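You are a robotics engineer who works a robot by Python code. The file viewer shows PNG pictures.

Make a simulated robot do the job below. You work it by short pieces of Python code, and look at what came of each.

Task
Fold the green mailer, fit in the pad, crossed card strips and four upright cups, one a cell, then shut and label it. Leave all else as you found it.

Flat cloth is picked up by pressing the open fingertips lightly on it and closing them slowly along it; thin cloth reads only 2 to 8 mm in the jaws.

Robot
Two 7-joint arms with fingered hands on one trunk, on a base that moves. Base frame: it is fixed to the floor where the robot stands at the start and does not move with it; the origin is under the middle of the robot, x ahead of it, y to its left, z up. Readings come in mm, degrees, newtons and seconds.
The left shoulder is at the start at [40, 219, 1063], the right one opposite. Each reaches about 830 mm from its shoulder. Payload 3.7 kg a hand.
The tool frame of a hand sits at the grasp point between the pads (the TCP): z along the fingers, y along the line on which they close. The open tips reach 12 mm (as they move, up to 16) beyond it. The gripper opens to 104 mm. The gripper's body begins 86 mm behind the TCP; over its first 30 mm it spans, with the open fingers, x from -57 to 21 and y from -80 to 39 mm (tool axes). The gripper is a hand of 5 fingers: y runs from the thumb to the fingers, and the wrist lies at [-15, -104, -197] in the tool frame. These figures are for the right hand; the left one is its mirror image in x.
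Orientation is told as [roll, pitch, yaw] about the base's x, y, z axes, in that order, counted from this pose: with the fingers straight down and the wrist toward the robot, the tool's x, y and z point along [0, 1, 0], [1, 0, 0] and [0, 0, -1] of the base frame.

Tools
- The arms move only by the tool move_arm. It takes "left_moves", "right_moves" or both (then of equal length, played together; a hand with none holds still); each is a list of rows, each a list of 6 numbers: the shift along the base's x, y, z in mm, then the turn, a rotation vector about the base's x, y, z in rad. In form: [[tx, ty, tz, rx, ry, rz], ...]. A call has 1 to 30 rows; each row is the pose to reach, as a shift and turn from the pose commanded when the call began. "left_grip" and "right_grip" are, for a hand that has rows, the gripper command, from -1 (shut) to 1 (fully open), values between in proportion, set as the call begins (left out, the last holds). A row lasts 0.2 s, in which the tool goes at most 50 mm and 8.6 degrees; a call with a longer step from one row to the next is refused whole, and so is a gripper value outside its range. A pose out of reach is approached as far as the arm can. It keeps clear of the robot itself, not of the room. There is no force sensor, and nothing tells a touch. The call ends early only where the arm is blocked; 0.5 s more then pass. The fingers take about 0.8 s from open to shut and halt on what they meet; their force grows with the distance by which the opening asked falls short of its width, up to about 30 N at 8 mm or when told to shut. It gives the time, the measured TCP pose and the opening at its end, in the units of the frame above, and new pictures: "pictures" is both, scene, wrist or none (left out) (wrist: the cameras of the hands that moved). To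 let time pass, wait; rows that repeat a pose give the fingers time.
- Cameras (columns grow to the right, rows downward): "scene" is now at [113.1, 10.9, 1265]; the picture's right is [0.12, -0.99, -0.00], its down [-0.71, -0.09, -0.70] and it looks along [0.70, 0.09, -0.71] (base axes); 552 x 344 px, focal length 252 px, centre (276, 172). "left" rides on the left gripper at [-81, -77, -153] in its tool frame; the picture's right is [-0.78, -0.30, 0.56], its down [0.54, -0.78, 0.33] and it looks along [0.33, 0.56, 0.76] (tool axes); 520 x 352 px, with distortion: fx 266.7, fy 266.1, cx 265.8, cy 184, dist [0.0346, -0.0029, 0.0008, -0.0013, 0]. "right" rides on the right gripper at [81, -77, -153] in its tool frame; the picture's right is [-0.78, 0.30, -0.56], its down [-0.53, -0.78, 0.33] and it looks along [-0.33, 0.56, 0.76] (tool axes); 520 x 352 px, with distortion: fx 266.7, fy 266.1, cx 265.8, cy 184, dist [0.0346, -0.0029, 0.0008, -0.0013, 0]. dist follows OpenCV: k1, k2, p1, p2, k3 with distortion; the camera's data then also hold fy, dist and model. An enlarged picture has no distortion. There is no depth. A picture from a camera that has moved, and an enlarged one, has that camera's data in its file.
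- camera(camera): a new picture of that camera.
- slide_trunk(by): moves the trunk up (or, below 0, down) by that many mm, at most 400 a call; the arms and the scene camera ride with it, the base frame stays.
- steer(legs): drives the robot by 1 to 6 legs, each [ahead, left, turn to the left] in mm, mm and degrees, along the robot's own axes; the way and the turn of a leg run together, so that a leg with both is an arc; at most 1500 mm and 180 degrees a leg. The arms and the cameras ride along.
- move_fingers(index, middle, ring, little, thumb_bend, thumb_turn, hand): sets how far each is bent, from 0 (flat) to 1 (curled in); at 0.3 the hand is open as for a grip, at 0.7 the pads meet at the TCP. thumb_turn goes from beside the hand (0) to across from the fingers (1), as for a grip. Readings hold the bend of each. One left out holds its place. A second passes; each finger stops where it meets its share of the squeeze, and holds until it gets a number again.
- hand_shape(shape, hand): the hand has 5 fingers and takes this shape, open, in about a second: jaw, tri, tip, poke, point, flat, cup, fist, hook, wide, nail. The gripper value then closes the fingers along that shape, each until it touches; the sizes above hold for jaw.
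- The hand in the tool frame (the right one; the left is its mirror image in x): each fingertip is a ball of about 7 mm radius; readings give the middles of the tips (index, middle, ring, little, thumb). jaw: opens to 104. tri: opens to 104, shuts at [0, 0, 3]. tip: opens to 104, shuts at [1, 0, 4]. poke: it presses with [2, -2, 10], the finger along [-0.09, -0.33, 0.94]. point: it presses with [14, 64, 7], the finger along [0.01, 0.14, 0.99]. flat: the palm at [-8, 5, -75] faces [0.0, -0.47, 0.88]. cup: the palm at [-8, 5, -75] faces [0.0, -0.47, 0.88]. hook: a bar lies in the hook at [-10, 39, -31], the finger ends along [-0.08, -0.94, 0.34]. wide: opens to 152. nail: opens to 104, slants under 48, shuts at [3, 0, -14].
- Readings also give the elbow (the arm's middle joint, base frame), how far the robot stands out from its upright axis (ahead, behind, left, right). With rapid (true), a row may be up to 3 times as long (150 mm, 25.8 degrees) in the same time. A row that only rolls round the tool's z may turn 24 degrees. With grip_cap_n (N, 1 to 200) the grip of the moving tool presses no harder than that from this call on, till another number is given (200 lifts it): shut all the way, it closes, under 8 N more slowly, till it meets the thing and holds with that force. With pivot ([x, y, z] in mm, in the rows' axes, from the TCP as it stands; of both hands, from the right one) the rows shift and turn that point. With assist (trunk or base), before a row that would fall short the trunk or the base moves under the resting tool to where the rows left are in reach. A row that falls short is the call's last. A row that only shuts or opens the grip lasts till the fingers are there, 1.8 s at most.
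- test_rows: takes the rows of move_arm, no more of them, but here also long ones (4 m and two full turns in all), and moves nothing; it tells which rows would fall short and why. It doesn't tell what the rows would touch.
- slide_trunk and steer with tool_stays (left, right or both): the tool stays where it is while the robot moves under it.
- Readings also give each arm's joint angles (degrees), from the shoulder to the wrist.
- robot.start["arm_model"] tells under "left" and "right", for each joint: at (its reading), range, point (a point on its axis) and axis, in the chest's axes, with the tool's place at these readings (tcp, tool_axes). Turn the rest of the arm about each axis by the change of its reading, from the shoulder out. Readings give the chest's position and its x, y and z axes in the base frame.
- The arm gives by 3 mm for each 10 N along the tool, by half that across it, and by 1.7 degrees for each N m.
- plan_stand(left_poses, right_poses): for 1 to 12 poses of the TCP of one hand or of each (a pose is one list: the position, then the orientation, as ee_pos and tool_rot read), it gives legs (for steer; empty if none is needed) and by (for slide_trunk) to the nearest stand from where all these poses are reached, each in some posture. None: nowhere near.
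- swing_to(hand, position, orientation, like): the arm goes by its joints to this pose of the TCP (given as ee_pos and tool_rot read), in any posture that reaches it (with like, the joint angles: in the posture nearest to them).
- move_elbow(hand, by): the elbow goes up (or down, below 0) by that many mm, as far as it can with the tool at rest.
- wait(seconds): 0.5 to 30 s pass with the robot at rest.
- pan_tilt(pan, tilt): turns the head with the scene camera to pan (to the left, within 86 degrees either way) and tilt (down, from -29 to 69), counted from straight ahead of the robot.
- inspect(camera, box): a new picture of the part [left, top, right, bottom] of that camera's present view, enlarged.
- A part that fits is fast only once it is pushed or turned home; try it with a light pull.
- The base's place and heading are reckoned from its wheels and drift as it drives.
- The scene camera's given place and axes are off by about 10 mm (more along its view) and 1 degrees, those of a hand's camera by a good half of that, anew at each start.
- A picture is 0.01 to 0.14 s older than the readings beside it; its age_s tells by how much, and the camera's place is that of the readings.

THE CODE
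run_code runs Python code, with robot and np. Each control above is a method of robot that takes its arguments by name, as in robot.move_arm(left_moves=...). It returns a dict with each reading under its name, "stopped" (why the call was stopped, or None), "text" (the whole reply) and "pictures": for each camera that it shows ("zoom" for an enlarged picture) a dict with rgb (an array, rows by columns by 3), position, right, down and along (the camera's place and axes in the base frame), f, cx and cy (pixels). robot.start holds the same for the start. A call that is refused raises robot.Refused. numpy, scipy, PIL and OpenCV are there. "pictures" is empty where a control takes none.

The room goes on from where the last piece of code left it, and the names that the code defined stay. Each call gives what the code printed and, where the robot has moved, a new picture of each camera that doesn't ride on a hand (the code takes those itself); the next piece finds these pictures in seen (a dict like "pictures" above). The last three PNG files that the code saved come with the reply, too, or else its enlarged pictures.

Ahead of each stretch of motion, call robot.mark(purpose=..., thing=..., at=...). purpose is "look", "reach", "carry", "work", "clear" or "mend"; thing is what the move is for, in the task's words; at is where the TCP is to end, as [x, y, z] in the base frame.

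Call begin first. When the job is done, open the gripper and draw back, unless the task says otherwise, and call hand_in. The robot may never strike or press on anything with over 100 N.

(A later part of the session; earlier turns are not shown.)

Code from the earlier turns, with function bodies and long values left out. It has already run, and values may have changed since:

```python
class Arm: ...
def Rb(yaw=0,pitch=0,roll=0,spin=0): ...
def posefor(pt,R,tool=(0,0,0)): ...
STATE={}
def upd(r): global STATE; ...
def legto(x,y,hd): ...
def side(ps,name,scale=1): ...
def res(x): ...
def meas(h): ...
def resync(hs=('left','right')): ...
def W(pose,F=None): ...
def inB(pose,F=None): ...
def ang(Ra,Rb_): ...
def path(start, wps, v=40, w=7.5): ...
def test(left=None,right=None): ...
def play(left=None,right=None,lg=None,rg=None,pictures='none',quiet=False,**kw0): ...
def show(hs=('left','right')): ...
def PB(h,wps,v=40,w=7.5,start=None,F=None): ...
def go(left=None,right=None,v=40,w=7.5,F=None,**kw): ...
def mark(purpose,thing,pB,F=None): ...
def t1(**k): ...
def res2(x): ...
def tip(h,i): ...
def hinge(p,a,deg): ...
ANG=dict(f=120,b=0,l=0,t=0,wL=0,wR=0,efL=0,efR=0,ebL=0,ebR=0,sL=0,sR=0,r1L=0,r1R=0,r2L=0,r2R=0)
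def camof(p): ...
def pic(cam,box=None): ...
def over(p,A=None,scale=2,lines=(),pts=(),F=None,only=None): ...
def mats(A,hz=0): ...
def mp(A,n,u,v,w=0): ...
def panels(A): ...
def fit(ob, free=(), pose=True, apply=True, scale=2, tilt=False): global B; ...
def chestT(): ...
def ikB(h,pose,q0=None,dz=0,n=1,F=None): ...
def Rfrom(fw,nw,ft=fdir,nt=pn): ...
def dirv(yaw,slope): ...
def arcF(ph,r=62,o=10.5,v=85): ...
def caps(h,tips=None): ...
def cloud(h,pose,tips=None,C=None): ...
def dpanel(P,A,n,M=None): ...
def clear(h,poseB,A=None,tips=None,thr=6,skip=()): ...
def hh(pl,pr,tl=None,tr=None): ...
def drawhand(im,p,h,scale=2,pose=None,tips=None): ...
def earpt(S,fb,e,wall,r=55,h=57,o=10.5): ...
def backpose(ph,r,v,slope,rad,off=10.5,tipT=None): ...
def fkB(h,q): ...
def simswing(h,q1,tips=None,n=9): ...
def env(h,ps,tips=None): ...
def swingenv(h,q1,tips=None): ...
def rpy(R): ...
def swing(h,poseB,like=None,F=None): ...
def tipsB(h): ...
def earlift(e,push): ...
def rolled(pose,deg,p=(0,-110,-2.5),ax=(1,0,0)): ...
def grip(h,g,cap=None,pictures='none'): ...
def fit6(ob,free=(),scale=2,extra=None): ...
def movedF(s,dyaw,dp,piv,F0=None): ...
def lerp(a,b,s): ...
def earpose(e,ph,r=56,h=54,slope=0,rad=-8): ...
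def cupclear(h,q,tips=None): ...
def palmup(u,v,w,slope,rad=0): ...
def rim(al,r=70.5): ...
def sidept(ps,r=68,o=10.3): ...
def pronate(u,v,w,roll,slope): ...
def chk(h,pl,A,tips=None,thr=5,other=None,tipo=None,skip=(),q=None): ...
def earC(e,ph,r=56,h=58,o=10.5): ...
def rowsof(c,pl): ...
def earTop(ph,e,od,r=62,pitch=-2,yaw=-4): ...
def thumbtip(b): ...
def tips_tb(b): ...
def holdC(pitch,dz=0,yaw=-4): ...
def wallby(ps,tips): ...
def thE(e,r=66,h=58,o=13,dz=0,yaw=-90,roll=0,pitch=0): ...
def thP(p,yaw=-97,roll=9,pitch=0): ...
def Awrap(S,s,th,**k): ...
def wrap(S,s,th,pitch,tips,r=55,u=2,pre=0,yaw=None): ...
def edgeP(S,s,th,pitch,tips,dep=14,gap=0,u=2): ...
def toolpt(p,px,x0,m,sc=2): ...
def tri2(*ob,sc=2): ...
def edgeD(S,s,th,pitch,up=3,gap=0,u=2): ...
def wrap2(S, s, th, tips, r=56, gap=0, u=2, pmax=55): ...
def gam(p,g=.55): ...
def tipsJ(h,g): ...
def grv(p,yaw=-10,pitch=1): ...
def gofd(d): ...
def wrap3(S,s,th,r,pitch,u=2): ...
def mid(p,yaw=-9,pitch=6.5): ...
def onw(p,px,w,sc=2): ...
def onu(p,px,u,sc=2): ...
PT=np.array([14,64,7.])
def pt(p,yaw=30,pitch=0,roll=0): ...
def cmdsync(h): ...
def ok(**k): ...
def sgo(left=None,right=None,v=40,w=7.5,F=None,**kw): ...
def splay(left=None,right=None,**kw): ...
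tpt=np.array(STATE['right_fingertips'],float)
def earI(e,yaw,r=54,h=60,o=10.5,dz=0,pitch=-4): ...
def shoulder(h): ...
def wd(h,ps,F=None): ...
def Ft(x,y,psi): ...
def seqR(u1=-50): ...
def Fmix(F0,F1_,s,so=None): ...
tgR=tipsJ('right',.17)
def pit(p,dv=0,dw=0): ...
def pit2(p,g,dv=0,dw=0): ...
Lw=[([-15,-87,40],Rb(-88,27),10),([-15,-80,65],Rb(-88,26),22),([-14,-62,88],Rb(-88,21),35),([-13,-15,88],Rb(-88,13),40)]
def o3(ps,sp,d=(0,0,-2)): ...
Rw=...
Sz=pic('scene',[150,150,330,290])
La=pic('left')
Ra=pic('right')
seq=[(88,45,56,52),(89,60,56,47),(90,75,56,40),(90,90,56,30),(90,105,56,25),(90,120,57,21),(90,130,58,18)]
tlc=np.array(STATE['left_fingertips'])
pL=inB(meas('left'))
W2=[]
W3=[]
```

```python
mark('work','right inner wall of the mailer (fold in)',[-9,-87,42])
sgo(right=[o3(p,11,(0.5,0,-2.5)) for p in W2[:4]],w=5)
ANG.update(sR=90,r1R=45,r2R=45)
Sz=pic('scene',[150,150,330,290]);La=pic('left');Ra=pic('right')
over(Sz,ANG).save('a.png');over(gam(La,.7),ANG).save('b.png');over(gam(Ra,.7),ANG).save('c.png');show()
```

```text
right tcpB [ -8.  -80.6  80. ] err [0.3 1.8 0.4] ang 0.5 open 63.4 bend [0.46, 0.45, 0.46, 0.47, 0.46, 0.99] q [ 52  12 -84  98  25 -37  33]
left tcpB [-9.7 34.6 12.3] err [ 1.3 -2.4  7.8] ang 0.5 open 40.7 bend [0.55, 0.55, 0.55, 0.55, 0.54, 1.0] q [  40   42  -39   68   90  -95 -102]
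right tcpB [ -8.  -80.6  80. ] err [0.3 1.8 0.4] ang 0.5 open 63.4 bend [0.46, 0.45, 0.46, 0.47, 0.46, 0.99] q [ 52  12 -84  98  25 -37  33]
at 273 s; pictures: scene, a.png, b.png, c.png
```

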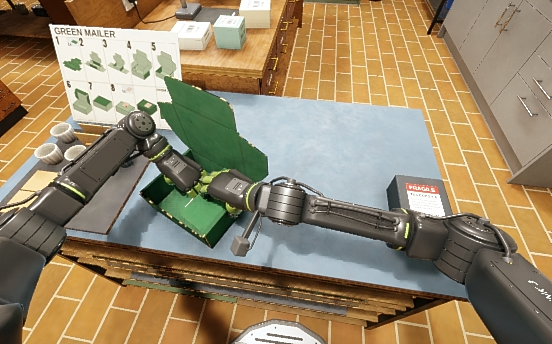

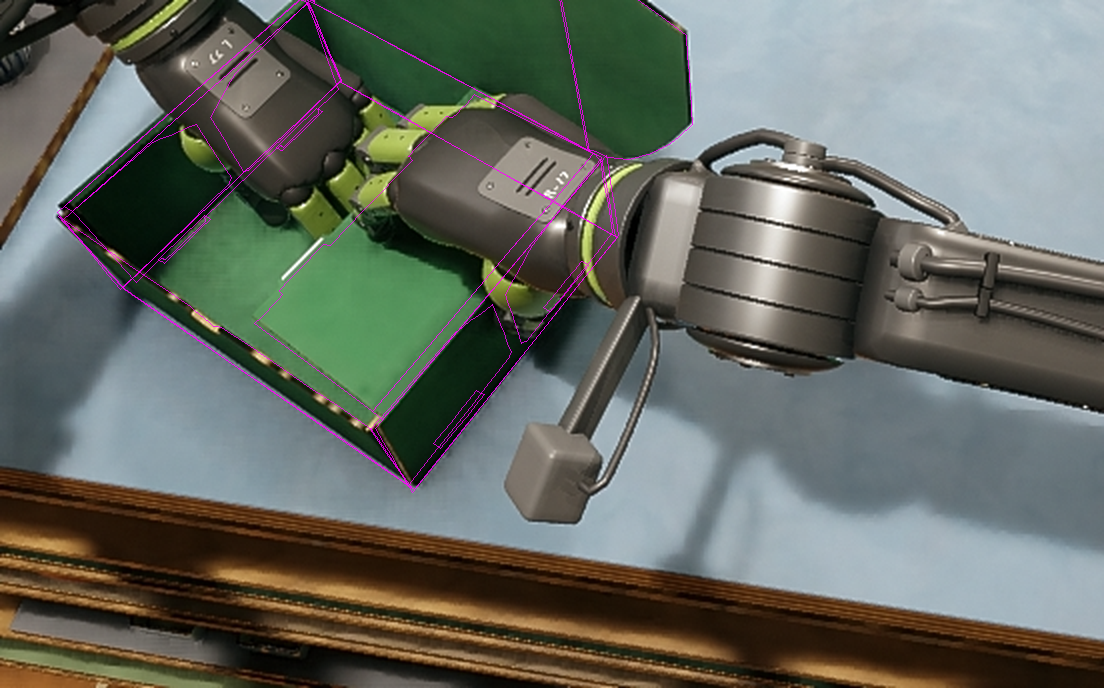

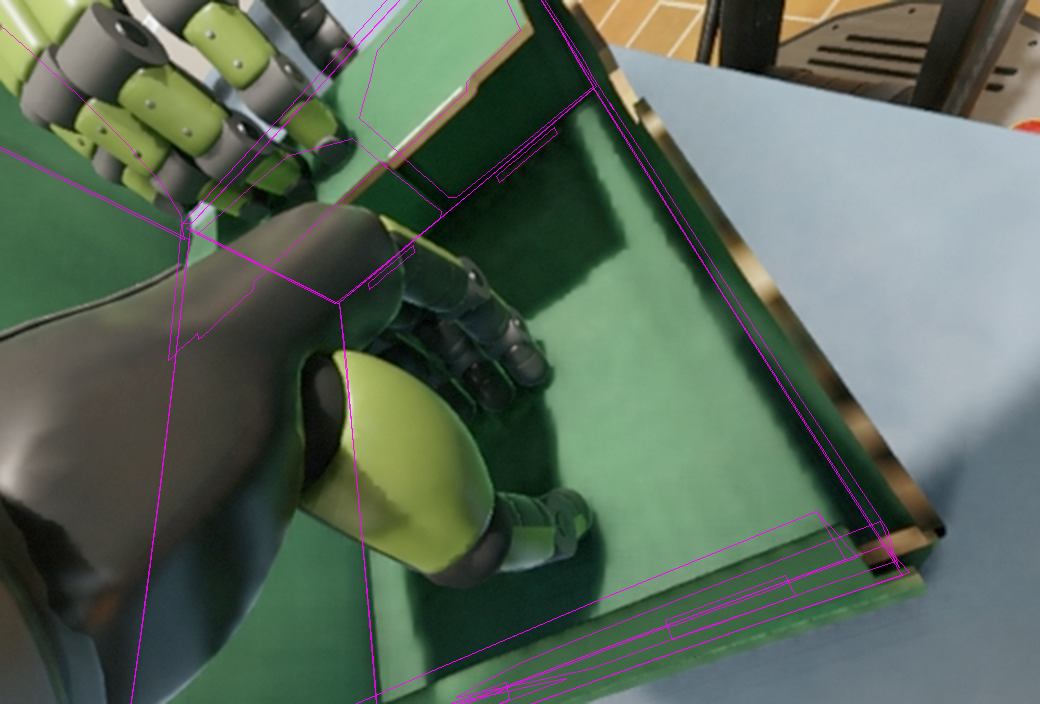

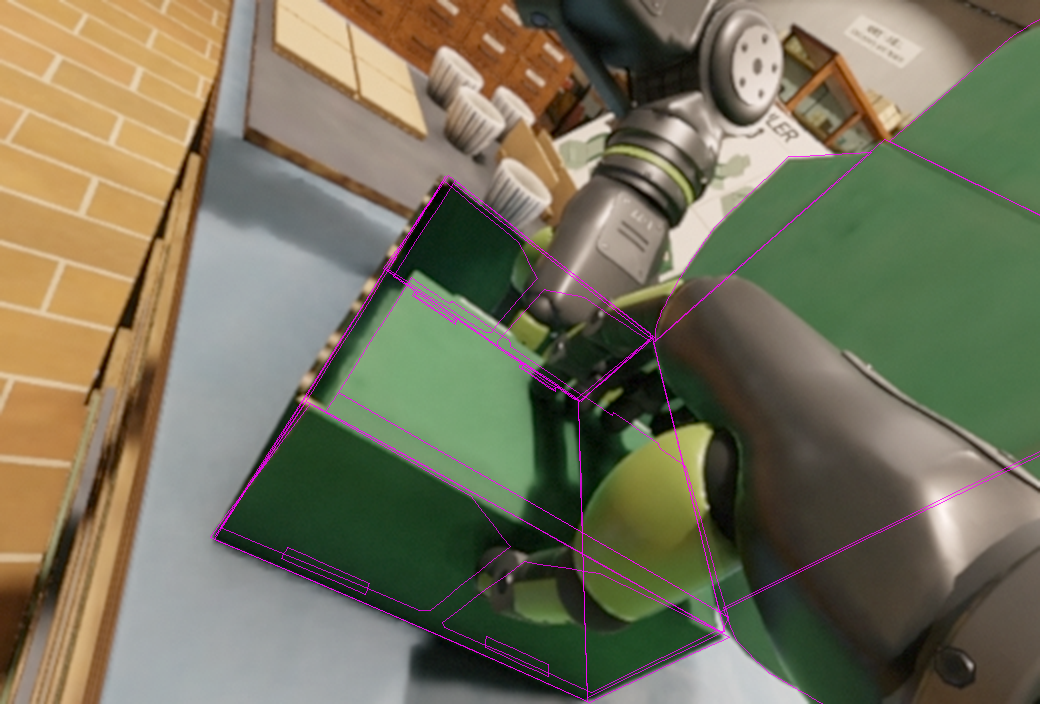

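```python
sgo(right=[o3(p,10,(0.5,0,-2.5)) for p in W2[4:]],w=5)
ps,g=W3[0];sgo(right=[o3(ps,3,(0.5,0,-2.5))],w=2,rg=g)
ANG.update(sR=89,r1R=72,r2R=72)
Sz=pic('scene',[150,150,330,290]);La=pic('left');Ra=pic('right')
over(Sz,ANG).save('a.png');over(gam(La,.6),ANG).save('b.png');over(gam(Ra,.7),ANG).save('c.png');show();print(tipsB('right').round())
```

```text
right tcpB [ -8.6 -86.4  41.9] err [-0.4  0.9  0.4] ang 0.3 open 61.1 bend [0.46, 0.46, 0.46, 0.47, 0.46, 0.99] q [ 52  10 -87  94  27 -37  32]
right tcpB [ -8.4 -90.1  36.8] err [-0.1  0.4 -0.4] ang 0.5 open 55.6 bend [0.45, 0.46, 0.48, 0.52, 0.5, 1.0] q [ 53  10 -88  94  29 -39  31]
left tcpB [-9.6 34.6 12.3] err [ 1.4 -2.4  7.8] ang 0.4 open 39.8 bend [0.55, 0.55, 0.55, 0.55, 0.55, 1.0] q [  40   42  -39   68   90  -95 -102]
right tcpB [ -8.4 -90.1  36.8] err [-0.1  0.4 -0.4] ang 0.5 open 55.6 bend [0.45, 0.46, 0.48, 0.52, 0.5, 1.0] q [ 53  10 -88  94  29 -39  31]
[[ -16.  -51.   44.]
 [   2.  -52.   44.]
 [  18.  -56.   47.]
 [  34.  -62.   58.]
 [  -9. -118.   26.]]
at 276 s; pictures: scene, a.png, b.png, c.png
```

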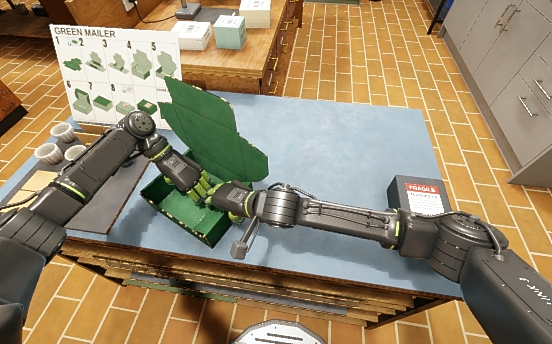

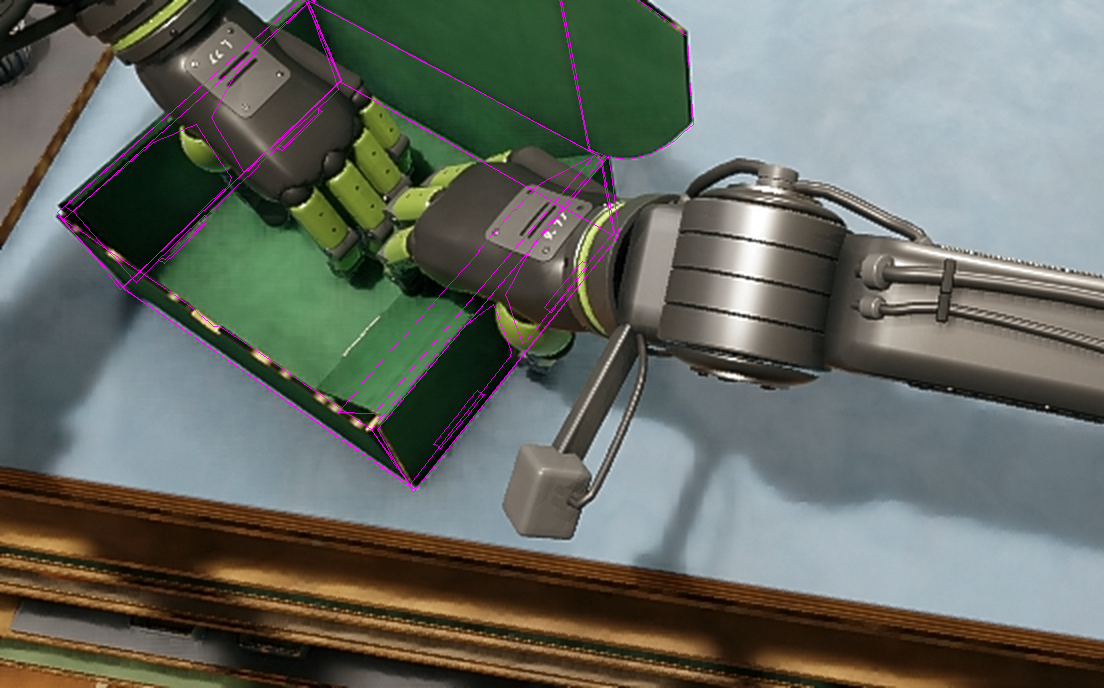

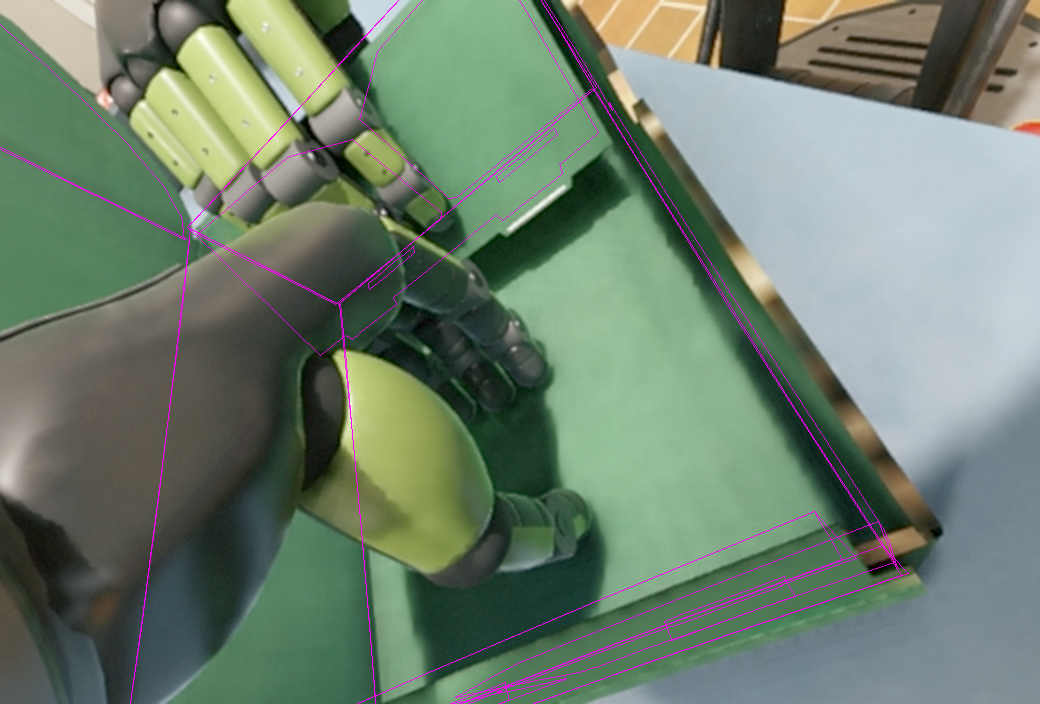

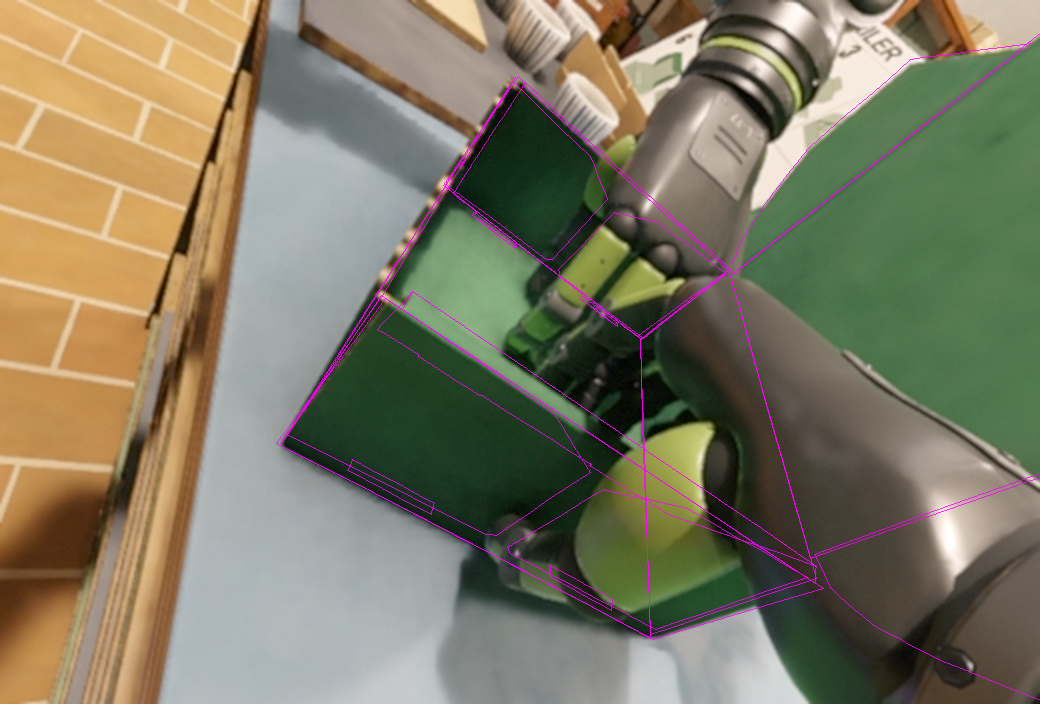

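```python
ps,g=W3[1];sgo(right=[o3(ps,3,(0.5,-1,-4))],w=2,rg=-.55)
print(tipsB('right').round())
sgo(right=[([-8.5,-101,27],Rb(90,5),2.5),([-8.5,-105,24],Rb(90,1),2)],w=2,rg=-1,grip_cap_n=200)
ANG.update(sR=90,r1R=86,r2R=86)
Sz=pic('scene',[150,150,330,290]);La=pic('left',[150,0,370,150]);Ra=pic('right')
over(Sz,ANG).save('a.png');over(gam(La,.6),ANG).save('b.png');over(gam(Ra,.7),ANG).save('c.png');show();print(tipsB('right').round())
```

```text
right tcpB [ -8.5 -95.4  29.6] err [-0.1  0.1 -1.9] ang 0.3 open 36.3 bend [0.54, 0.54, 0.52, 0.57, 0.6, 1.0] q [ 56   8 -90  92  34 -43  30]
[[ -15.  -68.   31.]
 [   3.  -67.   31.]
 [  18.  -64.   36.]
 [  33.  -70.   46.]
 [  -9. -113.   25.]]
right tcpB [  -7.7 -100.3   29.9] err [0.8 4.7 5.9] ang 1.2 open 25.7 bend [0.59, 0.59, 0.59, 0.61, 0.63, 1.0] q [ 60   5 -91  89  43 -50  27]
left tcpB [-9.6 37.3 12.7] err [1.4 0.3 8.2] ang 0.4 open 39.2 bend [0.56, 0.55, 0.55, 0.55, 0.55, 1.0] q [  40   42  -39   68   90  -95 -102]
right tcpB [  -7.7 -100.3   29.9] err [0.8 4.7 5.9] ang 1.2 open 25.7 bend [0.59, 0.59, 0.59, 0.61, 0.63, 1.0] q [ 60   5 -91  89  43 -50  27]
[[ -14.  -78.   28.]
 [   3.  -77.   28.]
 [  19.  -78.   31.]
 [  35.  -80.   43.]
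 [  -8. -112.   29.]]
at 280 s; pictures: scene, a.png, b.png, c.png
```

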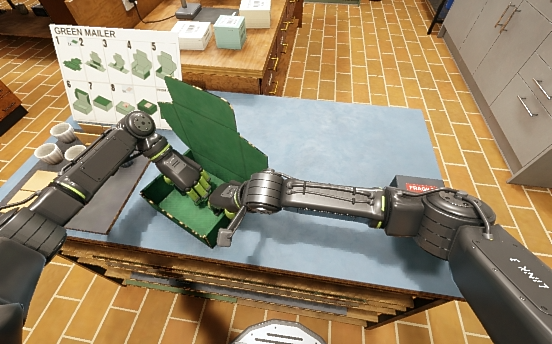

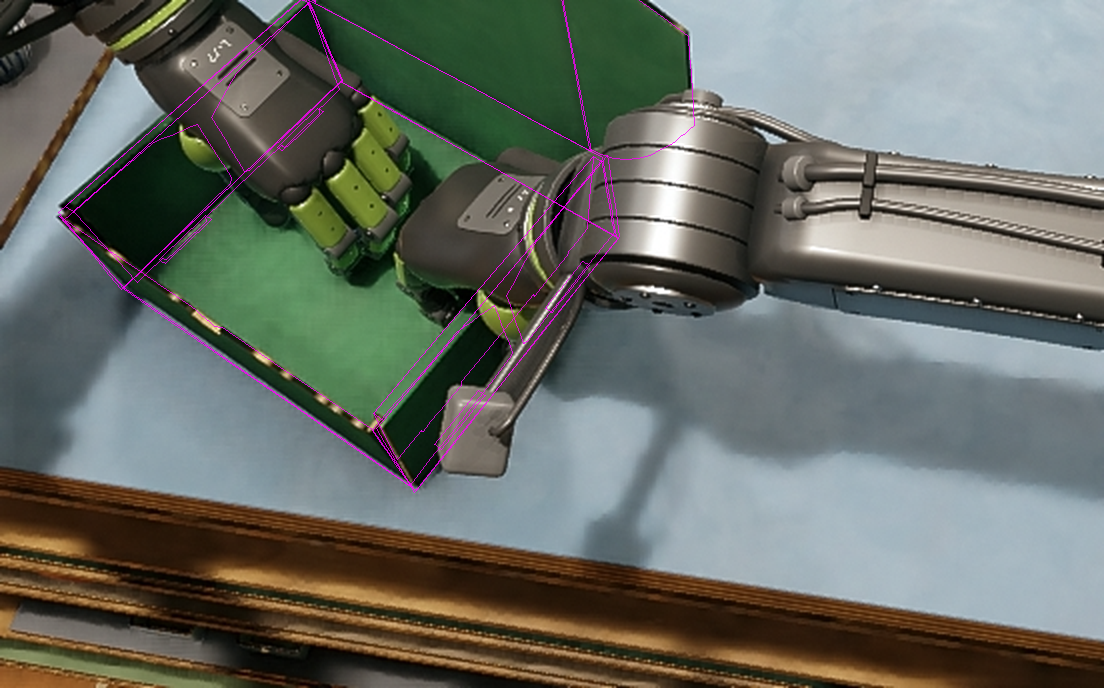

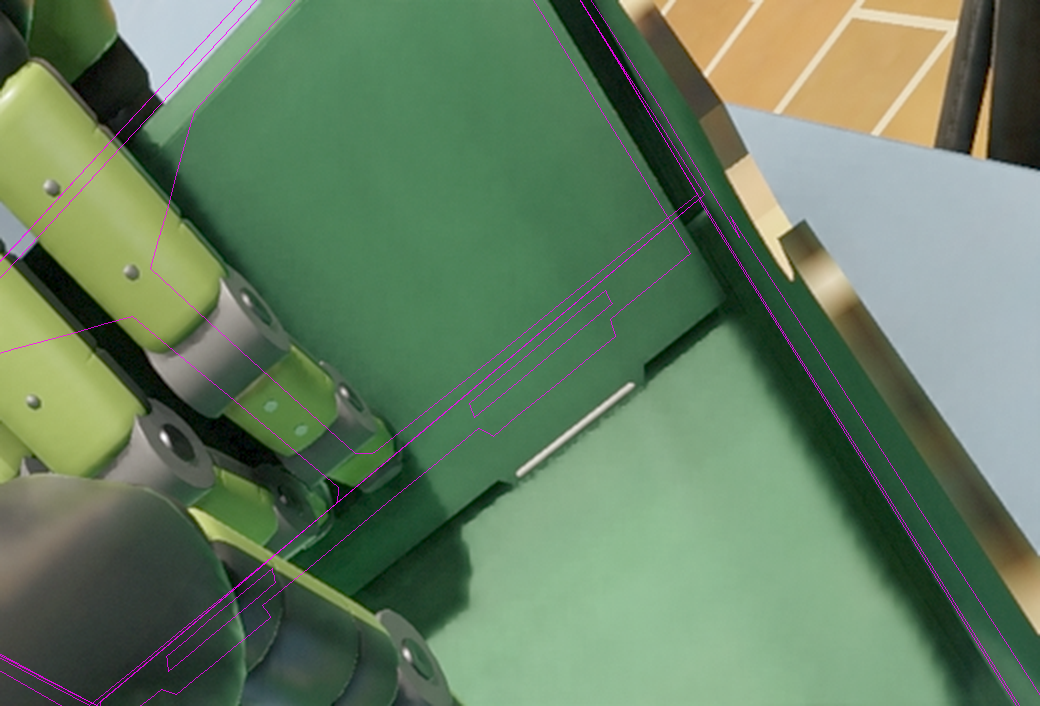

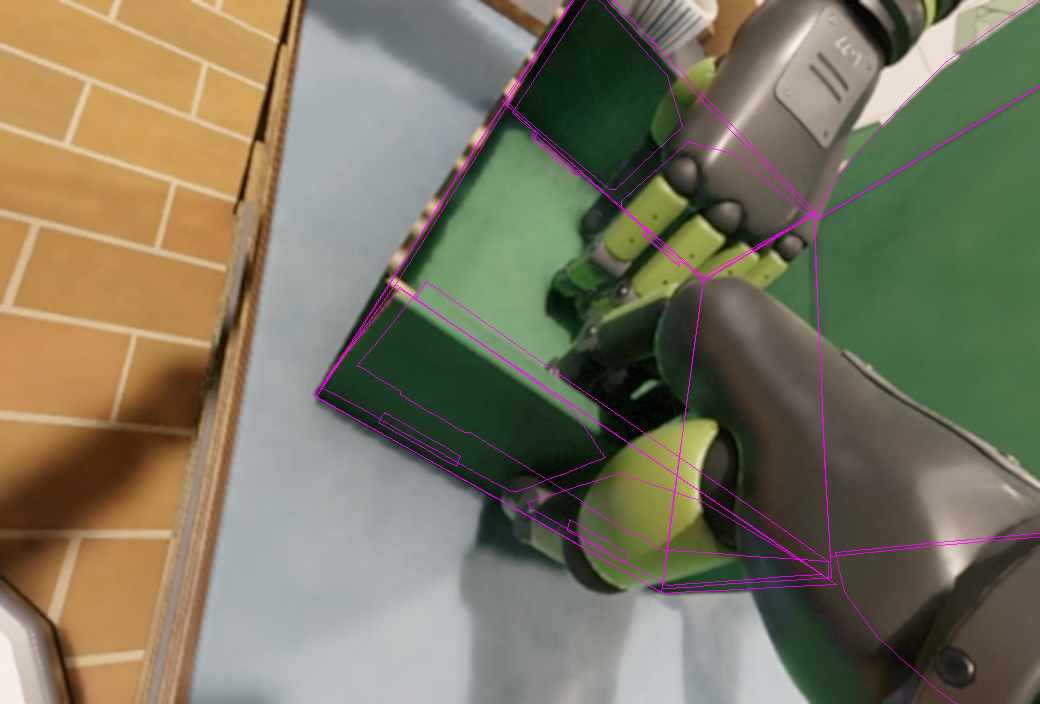

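```python
sgo(right=[([-8.5,-106,29],Rb(90,4),3),([-8.5,-107,30],Rb(90,9),2),([-8.5,-107,30],Rb(90,9.2),2)],w=2)
Sz=pic('scene',[150,150,330,290]);La=pic('left',[150,0,370,150]);Ra=pic('right')
over(Sz,ANG).save('a.png');over(gam(La,.6),ANG).save('b.png');over(gam(Ra,.7),ANG).save('c.png');show();print(tipsB('right').round())
```

```text
right tcpB [  -9.8 -108.3   29. ] err [-1.3 -1.3 -1. ] ang 0.4 open 18.4 bend [0.65, 0.64, 0.64, 0.64, 0.66, 1.0] q [ 56  10 -90  94  35 -45  30]
left tcpB [-8.8 34.8 11.6] err [ 2.2 -2.2  7.1] ang 0.5 open 38.6 bend [0.55, 0.55, 0.55, 0.55, 0.55, 1.0] q [  40   42  -39   68   90  -95 -102]
right tcpB [  -9.8 -108.3   29. ] err [-1.3 -1.3 -1. ] ang 0.4 open 18.4 bend [0.65, 0.64, 0.64, 0.64, 0.66, 1.0] q [ 56  10 -90  94  35 -45  30]
[[ -15.  -92.   28.]
 [   1.  -93.   30.]
 [  17.  -91.   34.]
 [  32.  -93.   43.]
 [ -11. -114.   28.]]
at 281 s; pictures: scene, a.png, b.png, c.png
```

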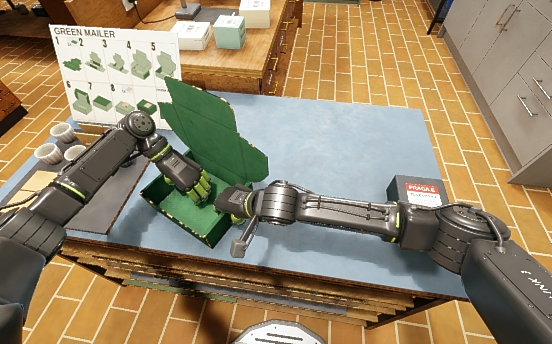

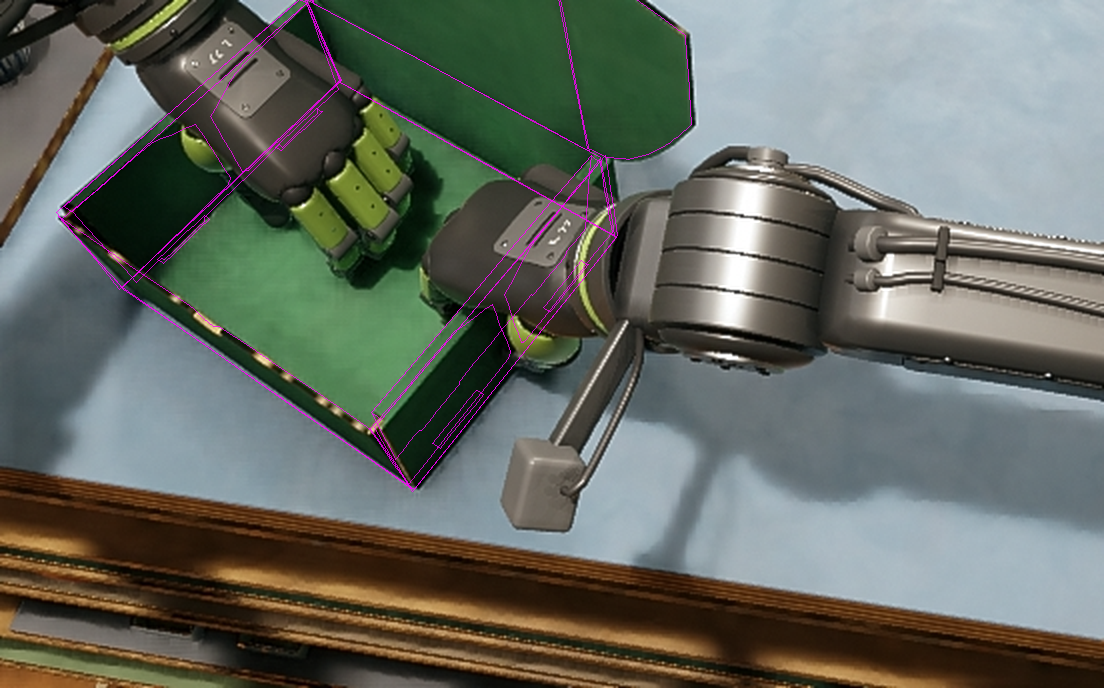

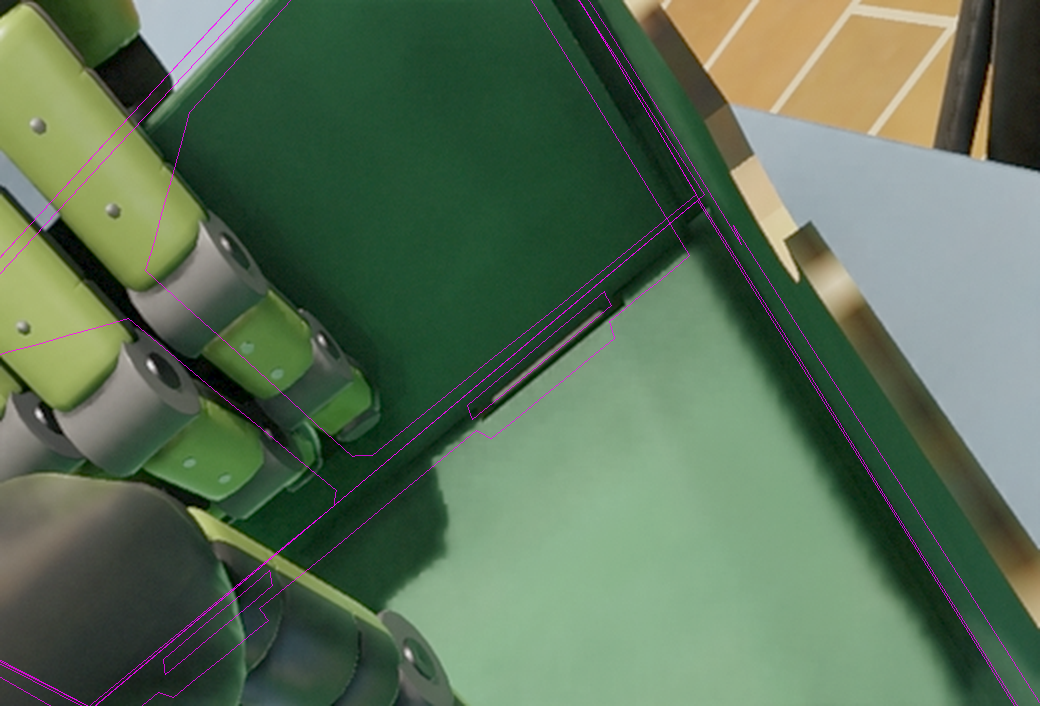

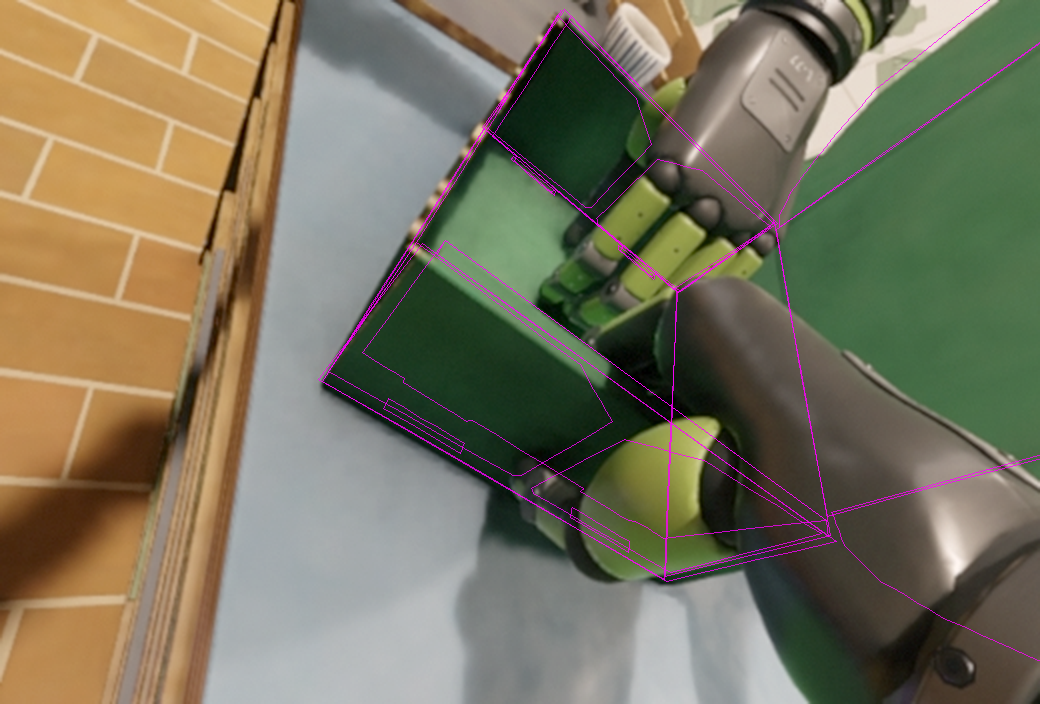

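```python
La=pic('left',[235,45,315,105]);Ra=pic('right',[185,100,265,160]);Sz=pic('scene',[195,215,240,255])
over(gam(La,.45),None).save('a.png');over(gam(Ra,.6),None).save('b.png');over(gam(Sz,.7),None).save('c.png')
```

```text
at 281 s; pictures: a.png, b.png, c.png
```

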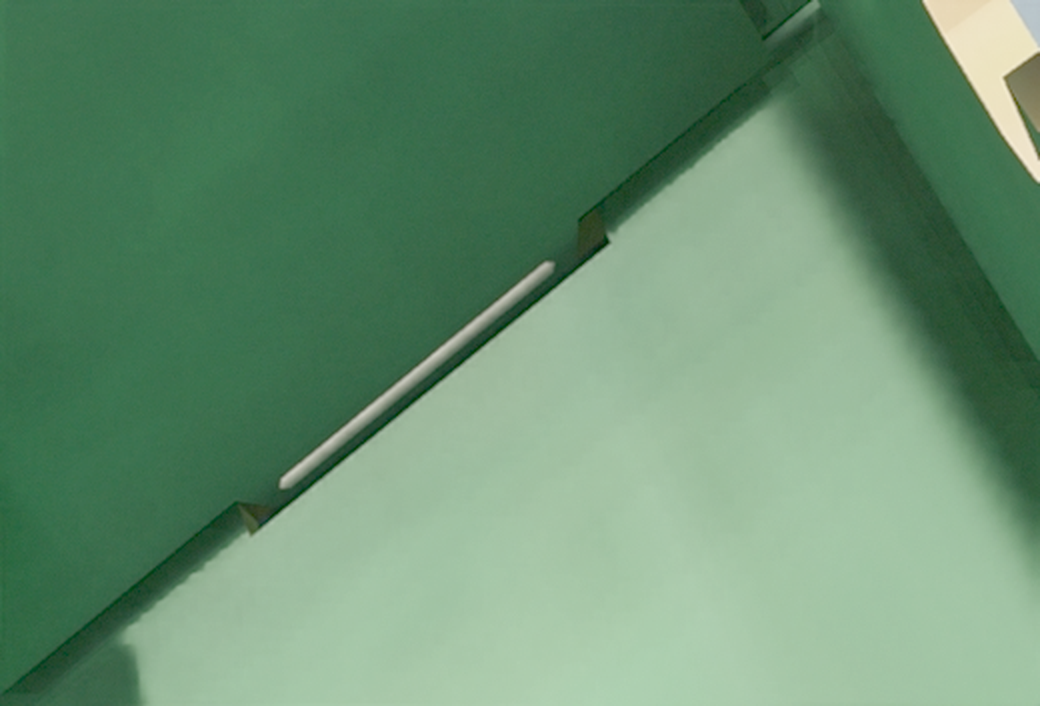

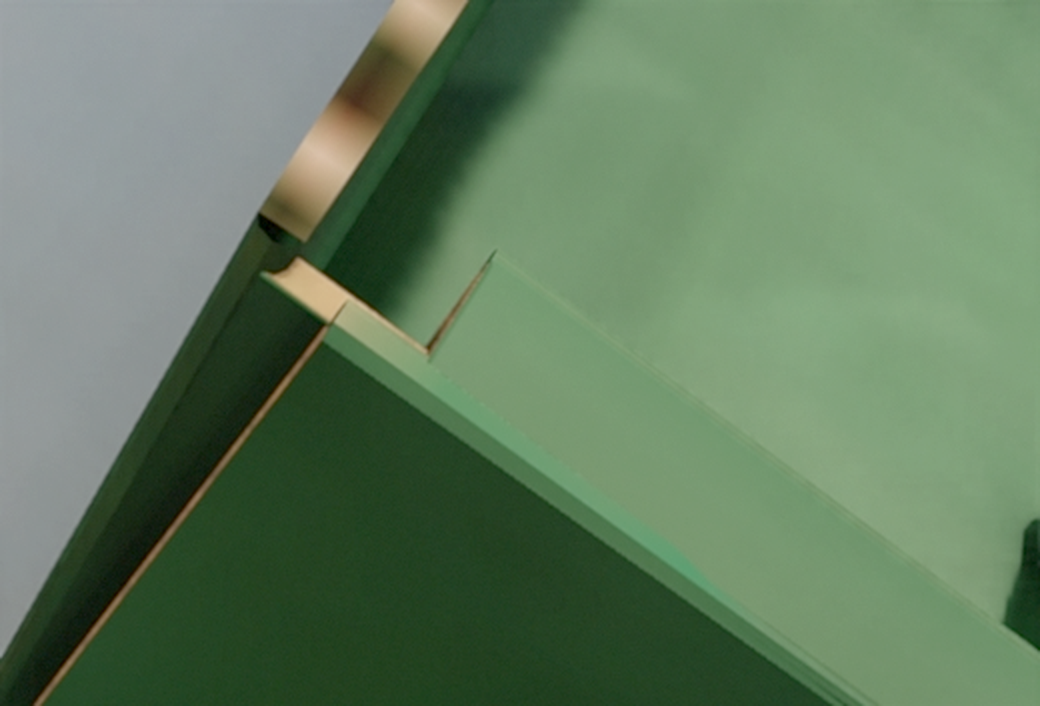

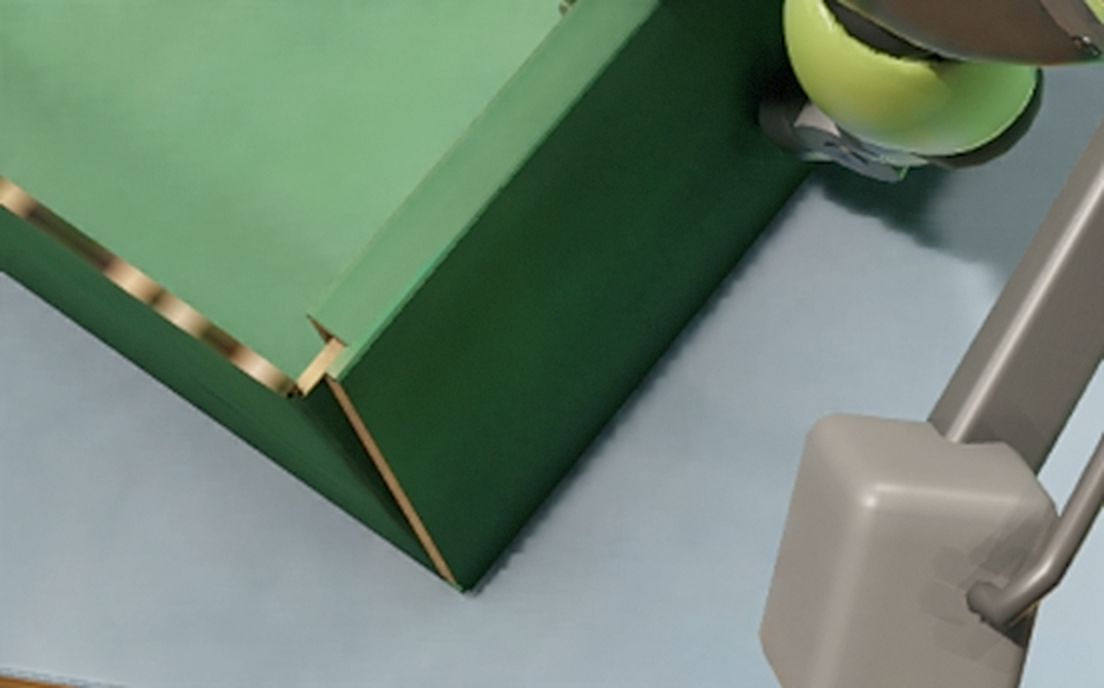

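```python
ANG.update(sR=90,r1R=65,r2R=115,f=86.5)
tptL=np.array(tpt)*[-1,1,1];PTL=np.array(PT)*[-1,1,1];print(tpt,PT)
def ptL(p,yaw=-30,pitch=0,roll=0): return posefor(p,Rb(yaw,pitch,roll),PTL)
pR=inB(meas('right'));trc=np.array(STATE['right_fingertips'])
for u in(-62,-52):
 for yaw in(-90,-70,-50,-30):
  for pitch in(-10,0,10):
   for roll in(0,-12,12):
    ps=ptL([u,-99,83],yaw,pitch,roll);q,e=ikB('left',ps);s=hh(ps,pR,tptL,trc)
    if e<1 and int(s.split()[-1])>12: print(u,yaw,pitch,roll,s,[c for c in clear('left',ps,ANG,tptL,8) if '-t0' not in c],q.round(),round(wd('left',ps)))
```

```text
[[ 13.7  63.   -0.1]
 [-10.2  -6.7 -57.7]
 [-25.4  -9.  -62.7]
 [-36.   -8.7 -67.2]
 [ 18.2  31.7 -27.8]] [14. 64.  7.]
-62 -90 -10 0 f1-palm 16 [] [ 38.  51. -38. 105.  89. -97. -74.] 405
-62 -90 -10 12 f1-palm 22 [] [ 30.  57. -33. 113.  89. -86. -81.] 372
-62 -90 0 0 f1-palm 19 [] [ 35.  50. -35.  97.  96. -96. -82.] 435
-62 -90 0 -12 f2-f1 13 [] [  42.   44.  -40.   87.   96. -106.  -77.] 469
-62 -90 0 12 f0-palm 25 [] [ 27.  56. -29. 105.  98. -85. -89.] 405
-62 -90 10 0 f0-palm 21 [] [ 33.  48. -33.  88. 103. -98. -89.] 466
-62 -90 10 -12 f0-palm 16 [] [  40.   42.  -38.   78.  101. -107.  -84.] 498
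-62 -90 10 12 f0-palm 26 [] [ 24.  54. -27.  96. 106. -87. -97.] 438
-62 -70 -10 0 f0-palm 20 [] [ 30.  58. -33. 113.  88. -86. -57.] 372
-62 -70 -10 -12 f0-palm 16 [] [ 36.  52. -37. 103.  91. -96. -53.] 413
-62 -70 -10 12 f0-palm 25 [] [ 21.  65. -28. 122.  84. -74. -61.] 333
-62 -70 0 0 f0-palm 22 [] [ 23.  60. -28. 107.  97. -81. -67.] 395
-62 -70 0 -12 f0-palm 18 [] [ 31.  53. -33.  97.  98. -93. -62.] 434
-62 -70 0 12 t0-palm 26 [] [ 12.  66. -22. 116.  95. -67. -72.] 358
-62 -70 10 0 f0-palm 24 [] [ 18.  59. -24. 101. 106. -80. -77.] 421
-62 -70 10 -12 f0-palm 21 [] [ 27.  52. -30.  91. 106. -92. -72.] 457
-62 -70 10 12 t0-palm 27 [] [  6.  65. -17. 109. 107. -66. -84.] 387
-62 -50 -10 0 f0-palm 21 [] [ 20.  66. -28. 122.  83. -74. -36.] 332
-62 -50 -10 -12 f0-palm 18 [] [ 26.  61. -31. 112.  91. -83. -36.] 375
-62 -50 -10 12 f0-palm 25 [] [ 12.  72. -25. 131.  73. -64. -35.] 291
-62 -50 0 0 f0-palm 24 [] [  8.  70. -21. 119.  93. -62. -48.] 346
-62 -50 0 -12 f0-palm 21 [] [ 17.  64. -26. 109.  99. -75. -47.] 388
-62 -50 0 12 t0-palm 27 [] [ -4.  78. -16. 127.  85. -46. -47.] 307
-62 -50 10 0 t0-palm 27 [] [ -3.  70. -14. 114. 106. -56. -63.] 366
-62 -50 10 -12 f0-palm 25 [] [  9.  63. -20. 104. 108. -71. -60.] 407
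-62 -50 10 12 t0-palm 28 [] [-21.  78.  -5. 122. 102. -37. -67.] 329
-62 -30 -10 0 f0-palm 22 [] [ 11.  73. -25. 131.  73. -65. -10.] 289
-62 -30 -10 -12 f0-palm 21 [] [ 14.  70. -26. 122.  86. -69. -15.] 330
-62 -30 -10 12 f0-palm 24 [] [  6.  73. -23. 140.  56. -65.  -5.] 249
-62 -30 0 0 t0-palm 26 [] [ -9.  82. -15. 130.  79. -41. -18.] 293
-62 -30 0 -12 f0-palm 24 [] [ -1.  76. -18. 121.  95. -52. -28.] 335
-62 -30 0 12 t0-palm 27 [] [-20.  86. -10. 139.  51. -37.   0.] 254
-62 -30 10 0 t0-palm 27 [] [-41.  83.   8. 127.  93. -25. -37.] 307
-62 -30 10 -12 t0-palm 26 [] [-17.  76.  -8. 118. 108. -42. -46.] 349
-62 -30 10 12 t0-palm 28 [] [-46.  73.  14. 135.  60. -28. -20.] 270
-52 -90 -10 12 f0-palm 14 [] [ 32.  55. -33. 111.  88. -87. -81.] 380
-52 -90 0 12 f0-palm 15 [] [ 28.  55. -30. 103.  97. -86. -89.] 412
-52 -90 10 12 f0-palm 16 [] [ 26.  52. -28.  94. 105. -88. -96.] 445
-52 -70 -10 12 f0-palm 15 [] [ 23.  63. -29. 120.  83. -75. -61.] 340
-52 -70 0 0 f0-palm 13 [] [ 25.  58. -29. 106.  96. -82. -66.] 401
-52 -70 0 12 f0-palm 17 [] [ 15.  64. -23. 114.  94. -69. -72.] 365
-52 -70 10 0 f0-palm 15 [] [ 20.  57. -25.  99. 105. -81. -76.] 427
-52 -70 10 12 t0-palm 18 [] [  9.  63. -19. 108. 105. -67. -83.] 393
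-52 -50 -10 12 f0-palm 15 [] [ 15.  69. -26. 129.  72. -67. -35.] 297
-52 -50 0 0 f0-palm 14 [] [ 11.  68. -23. 117.  92. -64. -47.] 352
-52 -50 0 12 t0-palm 17 [] [  0.  74. -18. 126.  83. -50. -46.] 312
-52 -50 10 0 t0-palm 17 [] [  1.  68. -16. 113. 104. -58. -62.] 371
-52 -50 10 -12 f0-palm 15 [] [ 12.  61. -22. 103. 107. -72. -59.] 412
-52 -50 10 12 t0-palm 18 [] [-14.  74.  -8. 121.  99. -40. -64.] 334
-52 -30 -10 12 f0-palm 14 [] [  9.  70. -25. 138.  56. -68.  -6.] 256
-52 -30 0 0 f0-palm 16 [] [ -4.  78. -17. 129.  78. -46. -18.] 298
-52 -30 0 -12 f0-palm 15 [] [  3.  73. -19. 120.  93. -55. -26.] 340
-52 -30 0 12 t0-palm 17 [] [-13.  79. -13. 138.  54. -43.  -5.] 259
-52 -30 10 0 t0-palm 18 [] [-25.  83.  -5. 126.  91. -27. -35.] 311
-52 -30 10 -12 t0-palm 17 [] [-12.  73. -11. 117. 105. -45. -44.] 353
-52 -30 10 12 t0-palm 19 [] [-41.  79.   8. 134.  55. -25. -12.] 274
at 281 s; pictures: none, as the robot has not moved
```

```python
mark('reach','top of the right inner wall',ptL([-58,-100,90],-75,3,6)[0])
sgo(left=[([-11,37,16],Rb(-88,0),10),([-20,25,60],Rb(-85,1,2),30),([-35,10,104],Rb(-80,2,4),35)])
r=upd(robot.hand_shape(shape='point',hand='left'))
pl=PB('left',[ptL([-58,-85,104],-76,3,6)+(22,),ptL([-58,-100,91],-75,3,6)+(10,)])
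chk('left',pl,ANG,tptL,6,other=[meas('right')],tipo=trc)
splay(left=pl)
Sz=pic('scene',[170,170,290,270]);La=pic('left');Ra=pic('right',[150,60,330,200])
over(Sz,ANG,only=['rollR','front','base']).save('a.png');over(gam(La,.6),ANG,only=['rollR','front','base']).save('b.png');over(gam(Ra,.7),ANG,only=['rollR','front','base']).save('c.png');show();print(tipsB('left').round(),tipsB('right').round())
```

```text
left tcpB [-37.5  10.4 107.2] err [-2.5  0.4  3.2] ang 0.2 open 38.6 bend [0.55, 0.55, 0.55, 0.55, 0.55, 1.0] q [ 33  54 -29  93 100 -92 -83]
0 [-53.  -8. 108.] 0 [] t0-palm 23 215
1 [-61. -20. 109.] 0 [] t0-palm 22 226
2 [-62. -29. 105.] 0 [] t0-palm 20 231
3 [-62. -34.  96.] 0 [] t0-palm 21 229
left 4 end q [ 21.  60. -25. 108.  99. -80. -75.]
left tcpB [-62.3 -32.3  96.6] err [-0.3  2.1  0.6] ang 0.4 open 0.2 bend [0.29, 1.0, 1.0, 1.0, 0.99, 0.87] q [ 22  61 -26 108 101 -79 -76]
left tcpB [-62.3 -32.3  96.6] err [-0.3  2.1  0.6] ang 0.4 open 0.2 bend [0.29, 1.0, 1.0, 1.0, 0.99, 0.87] q [ 22  61 -26 108 101 -79 -76]
right tcpB [  -8.4 -107.2   29.1] err [ 0.1 -0.2 -0.9] ang 0.4 open 9.5 bend [0.65, 0.66, 0.67, 0.67, 0.69, 1.0] q [ 56  10 -90  94  35 -45  30]
[[-60. -97.  98.]
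 [-61. -22. 154.]
 [-48. -15. 161.]
 [-37. -11. 167.]
 [-76. -67. 123.]] [[ -17.  -93.   27.]
 [   3.  -94.   29.]
 [  18.  -94.   32.]
 [  34.  -95.   44.]
 [ -10. -112.   27.]]
at 286 s; pictures: scene, a.png, b.png, c.png
```

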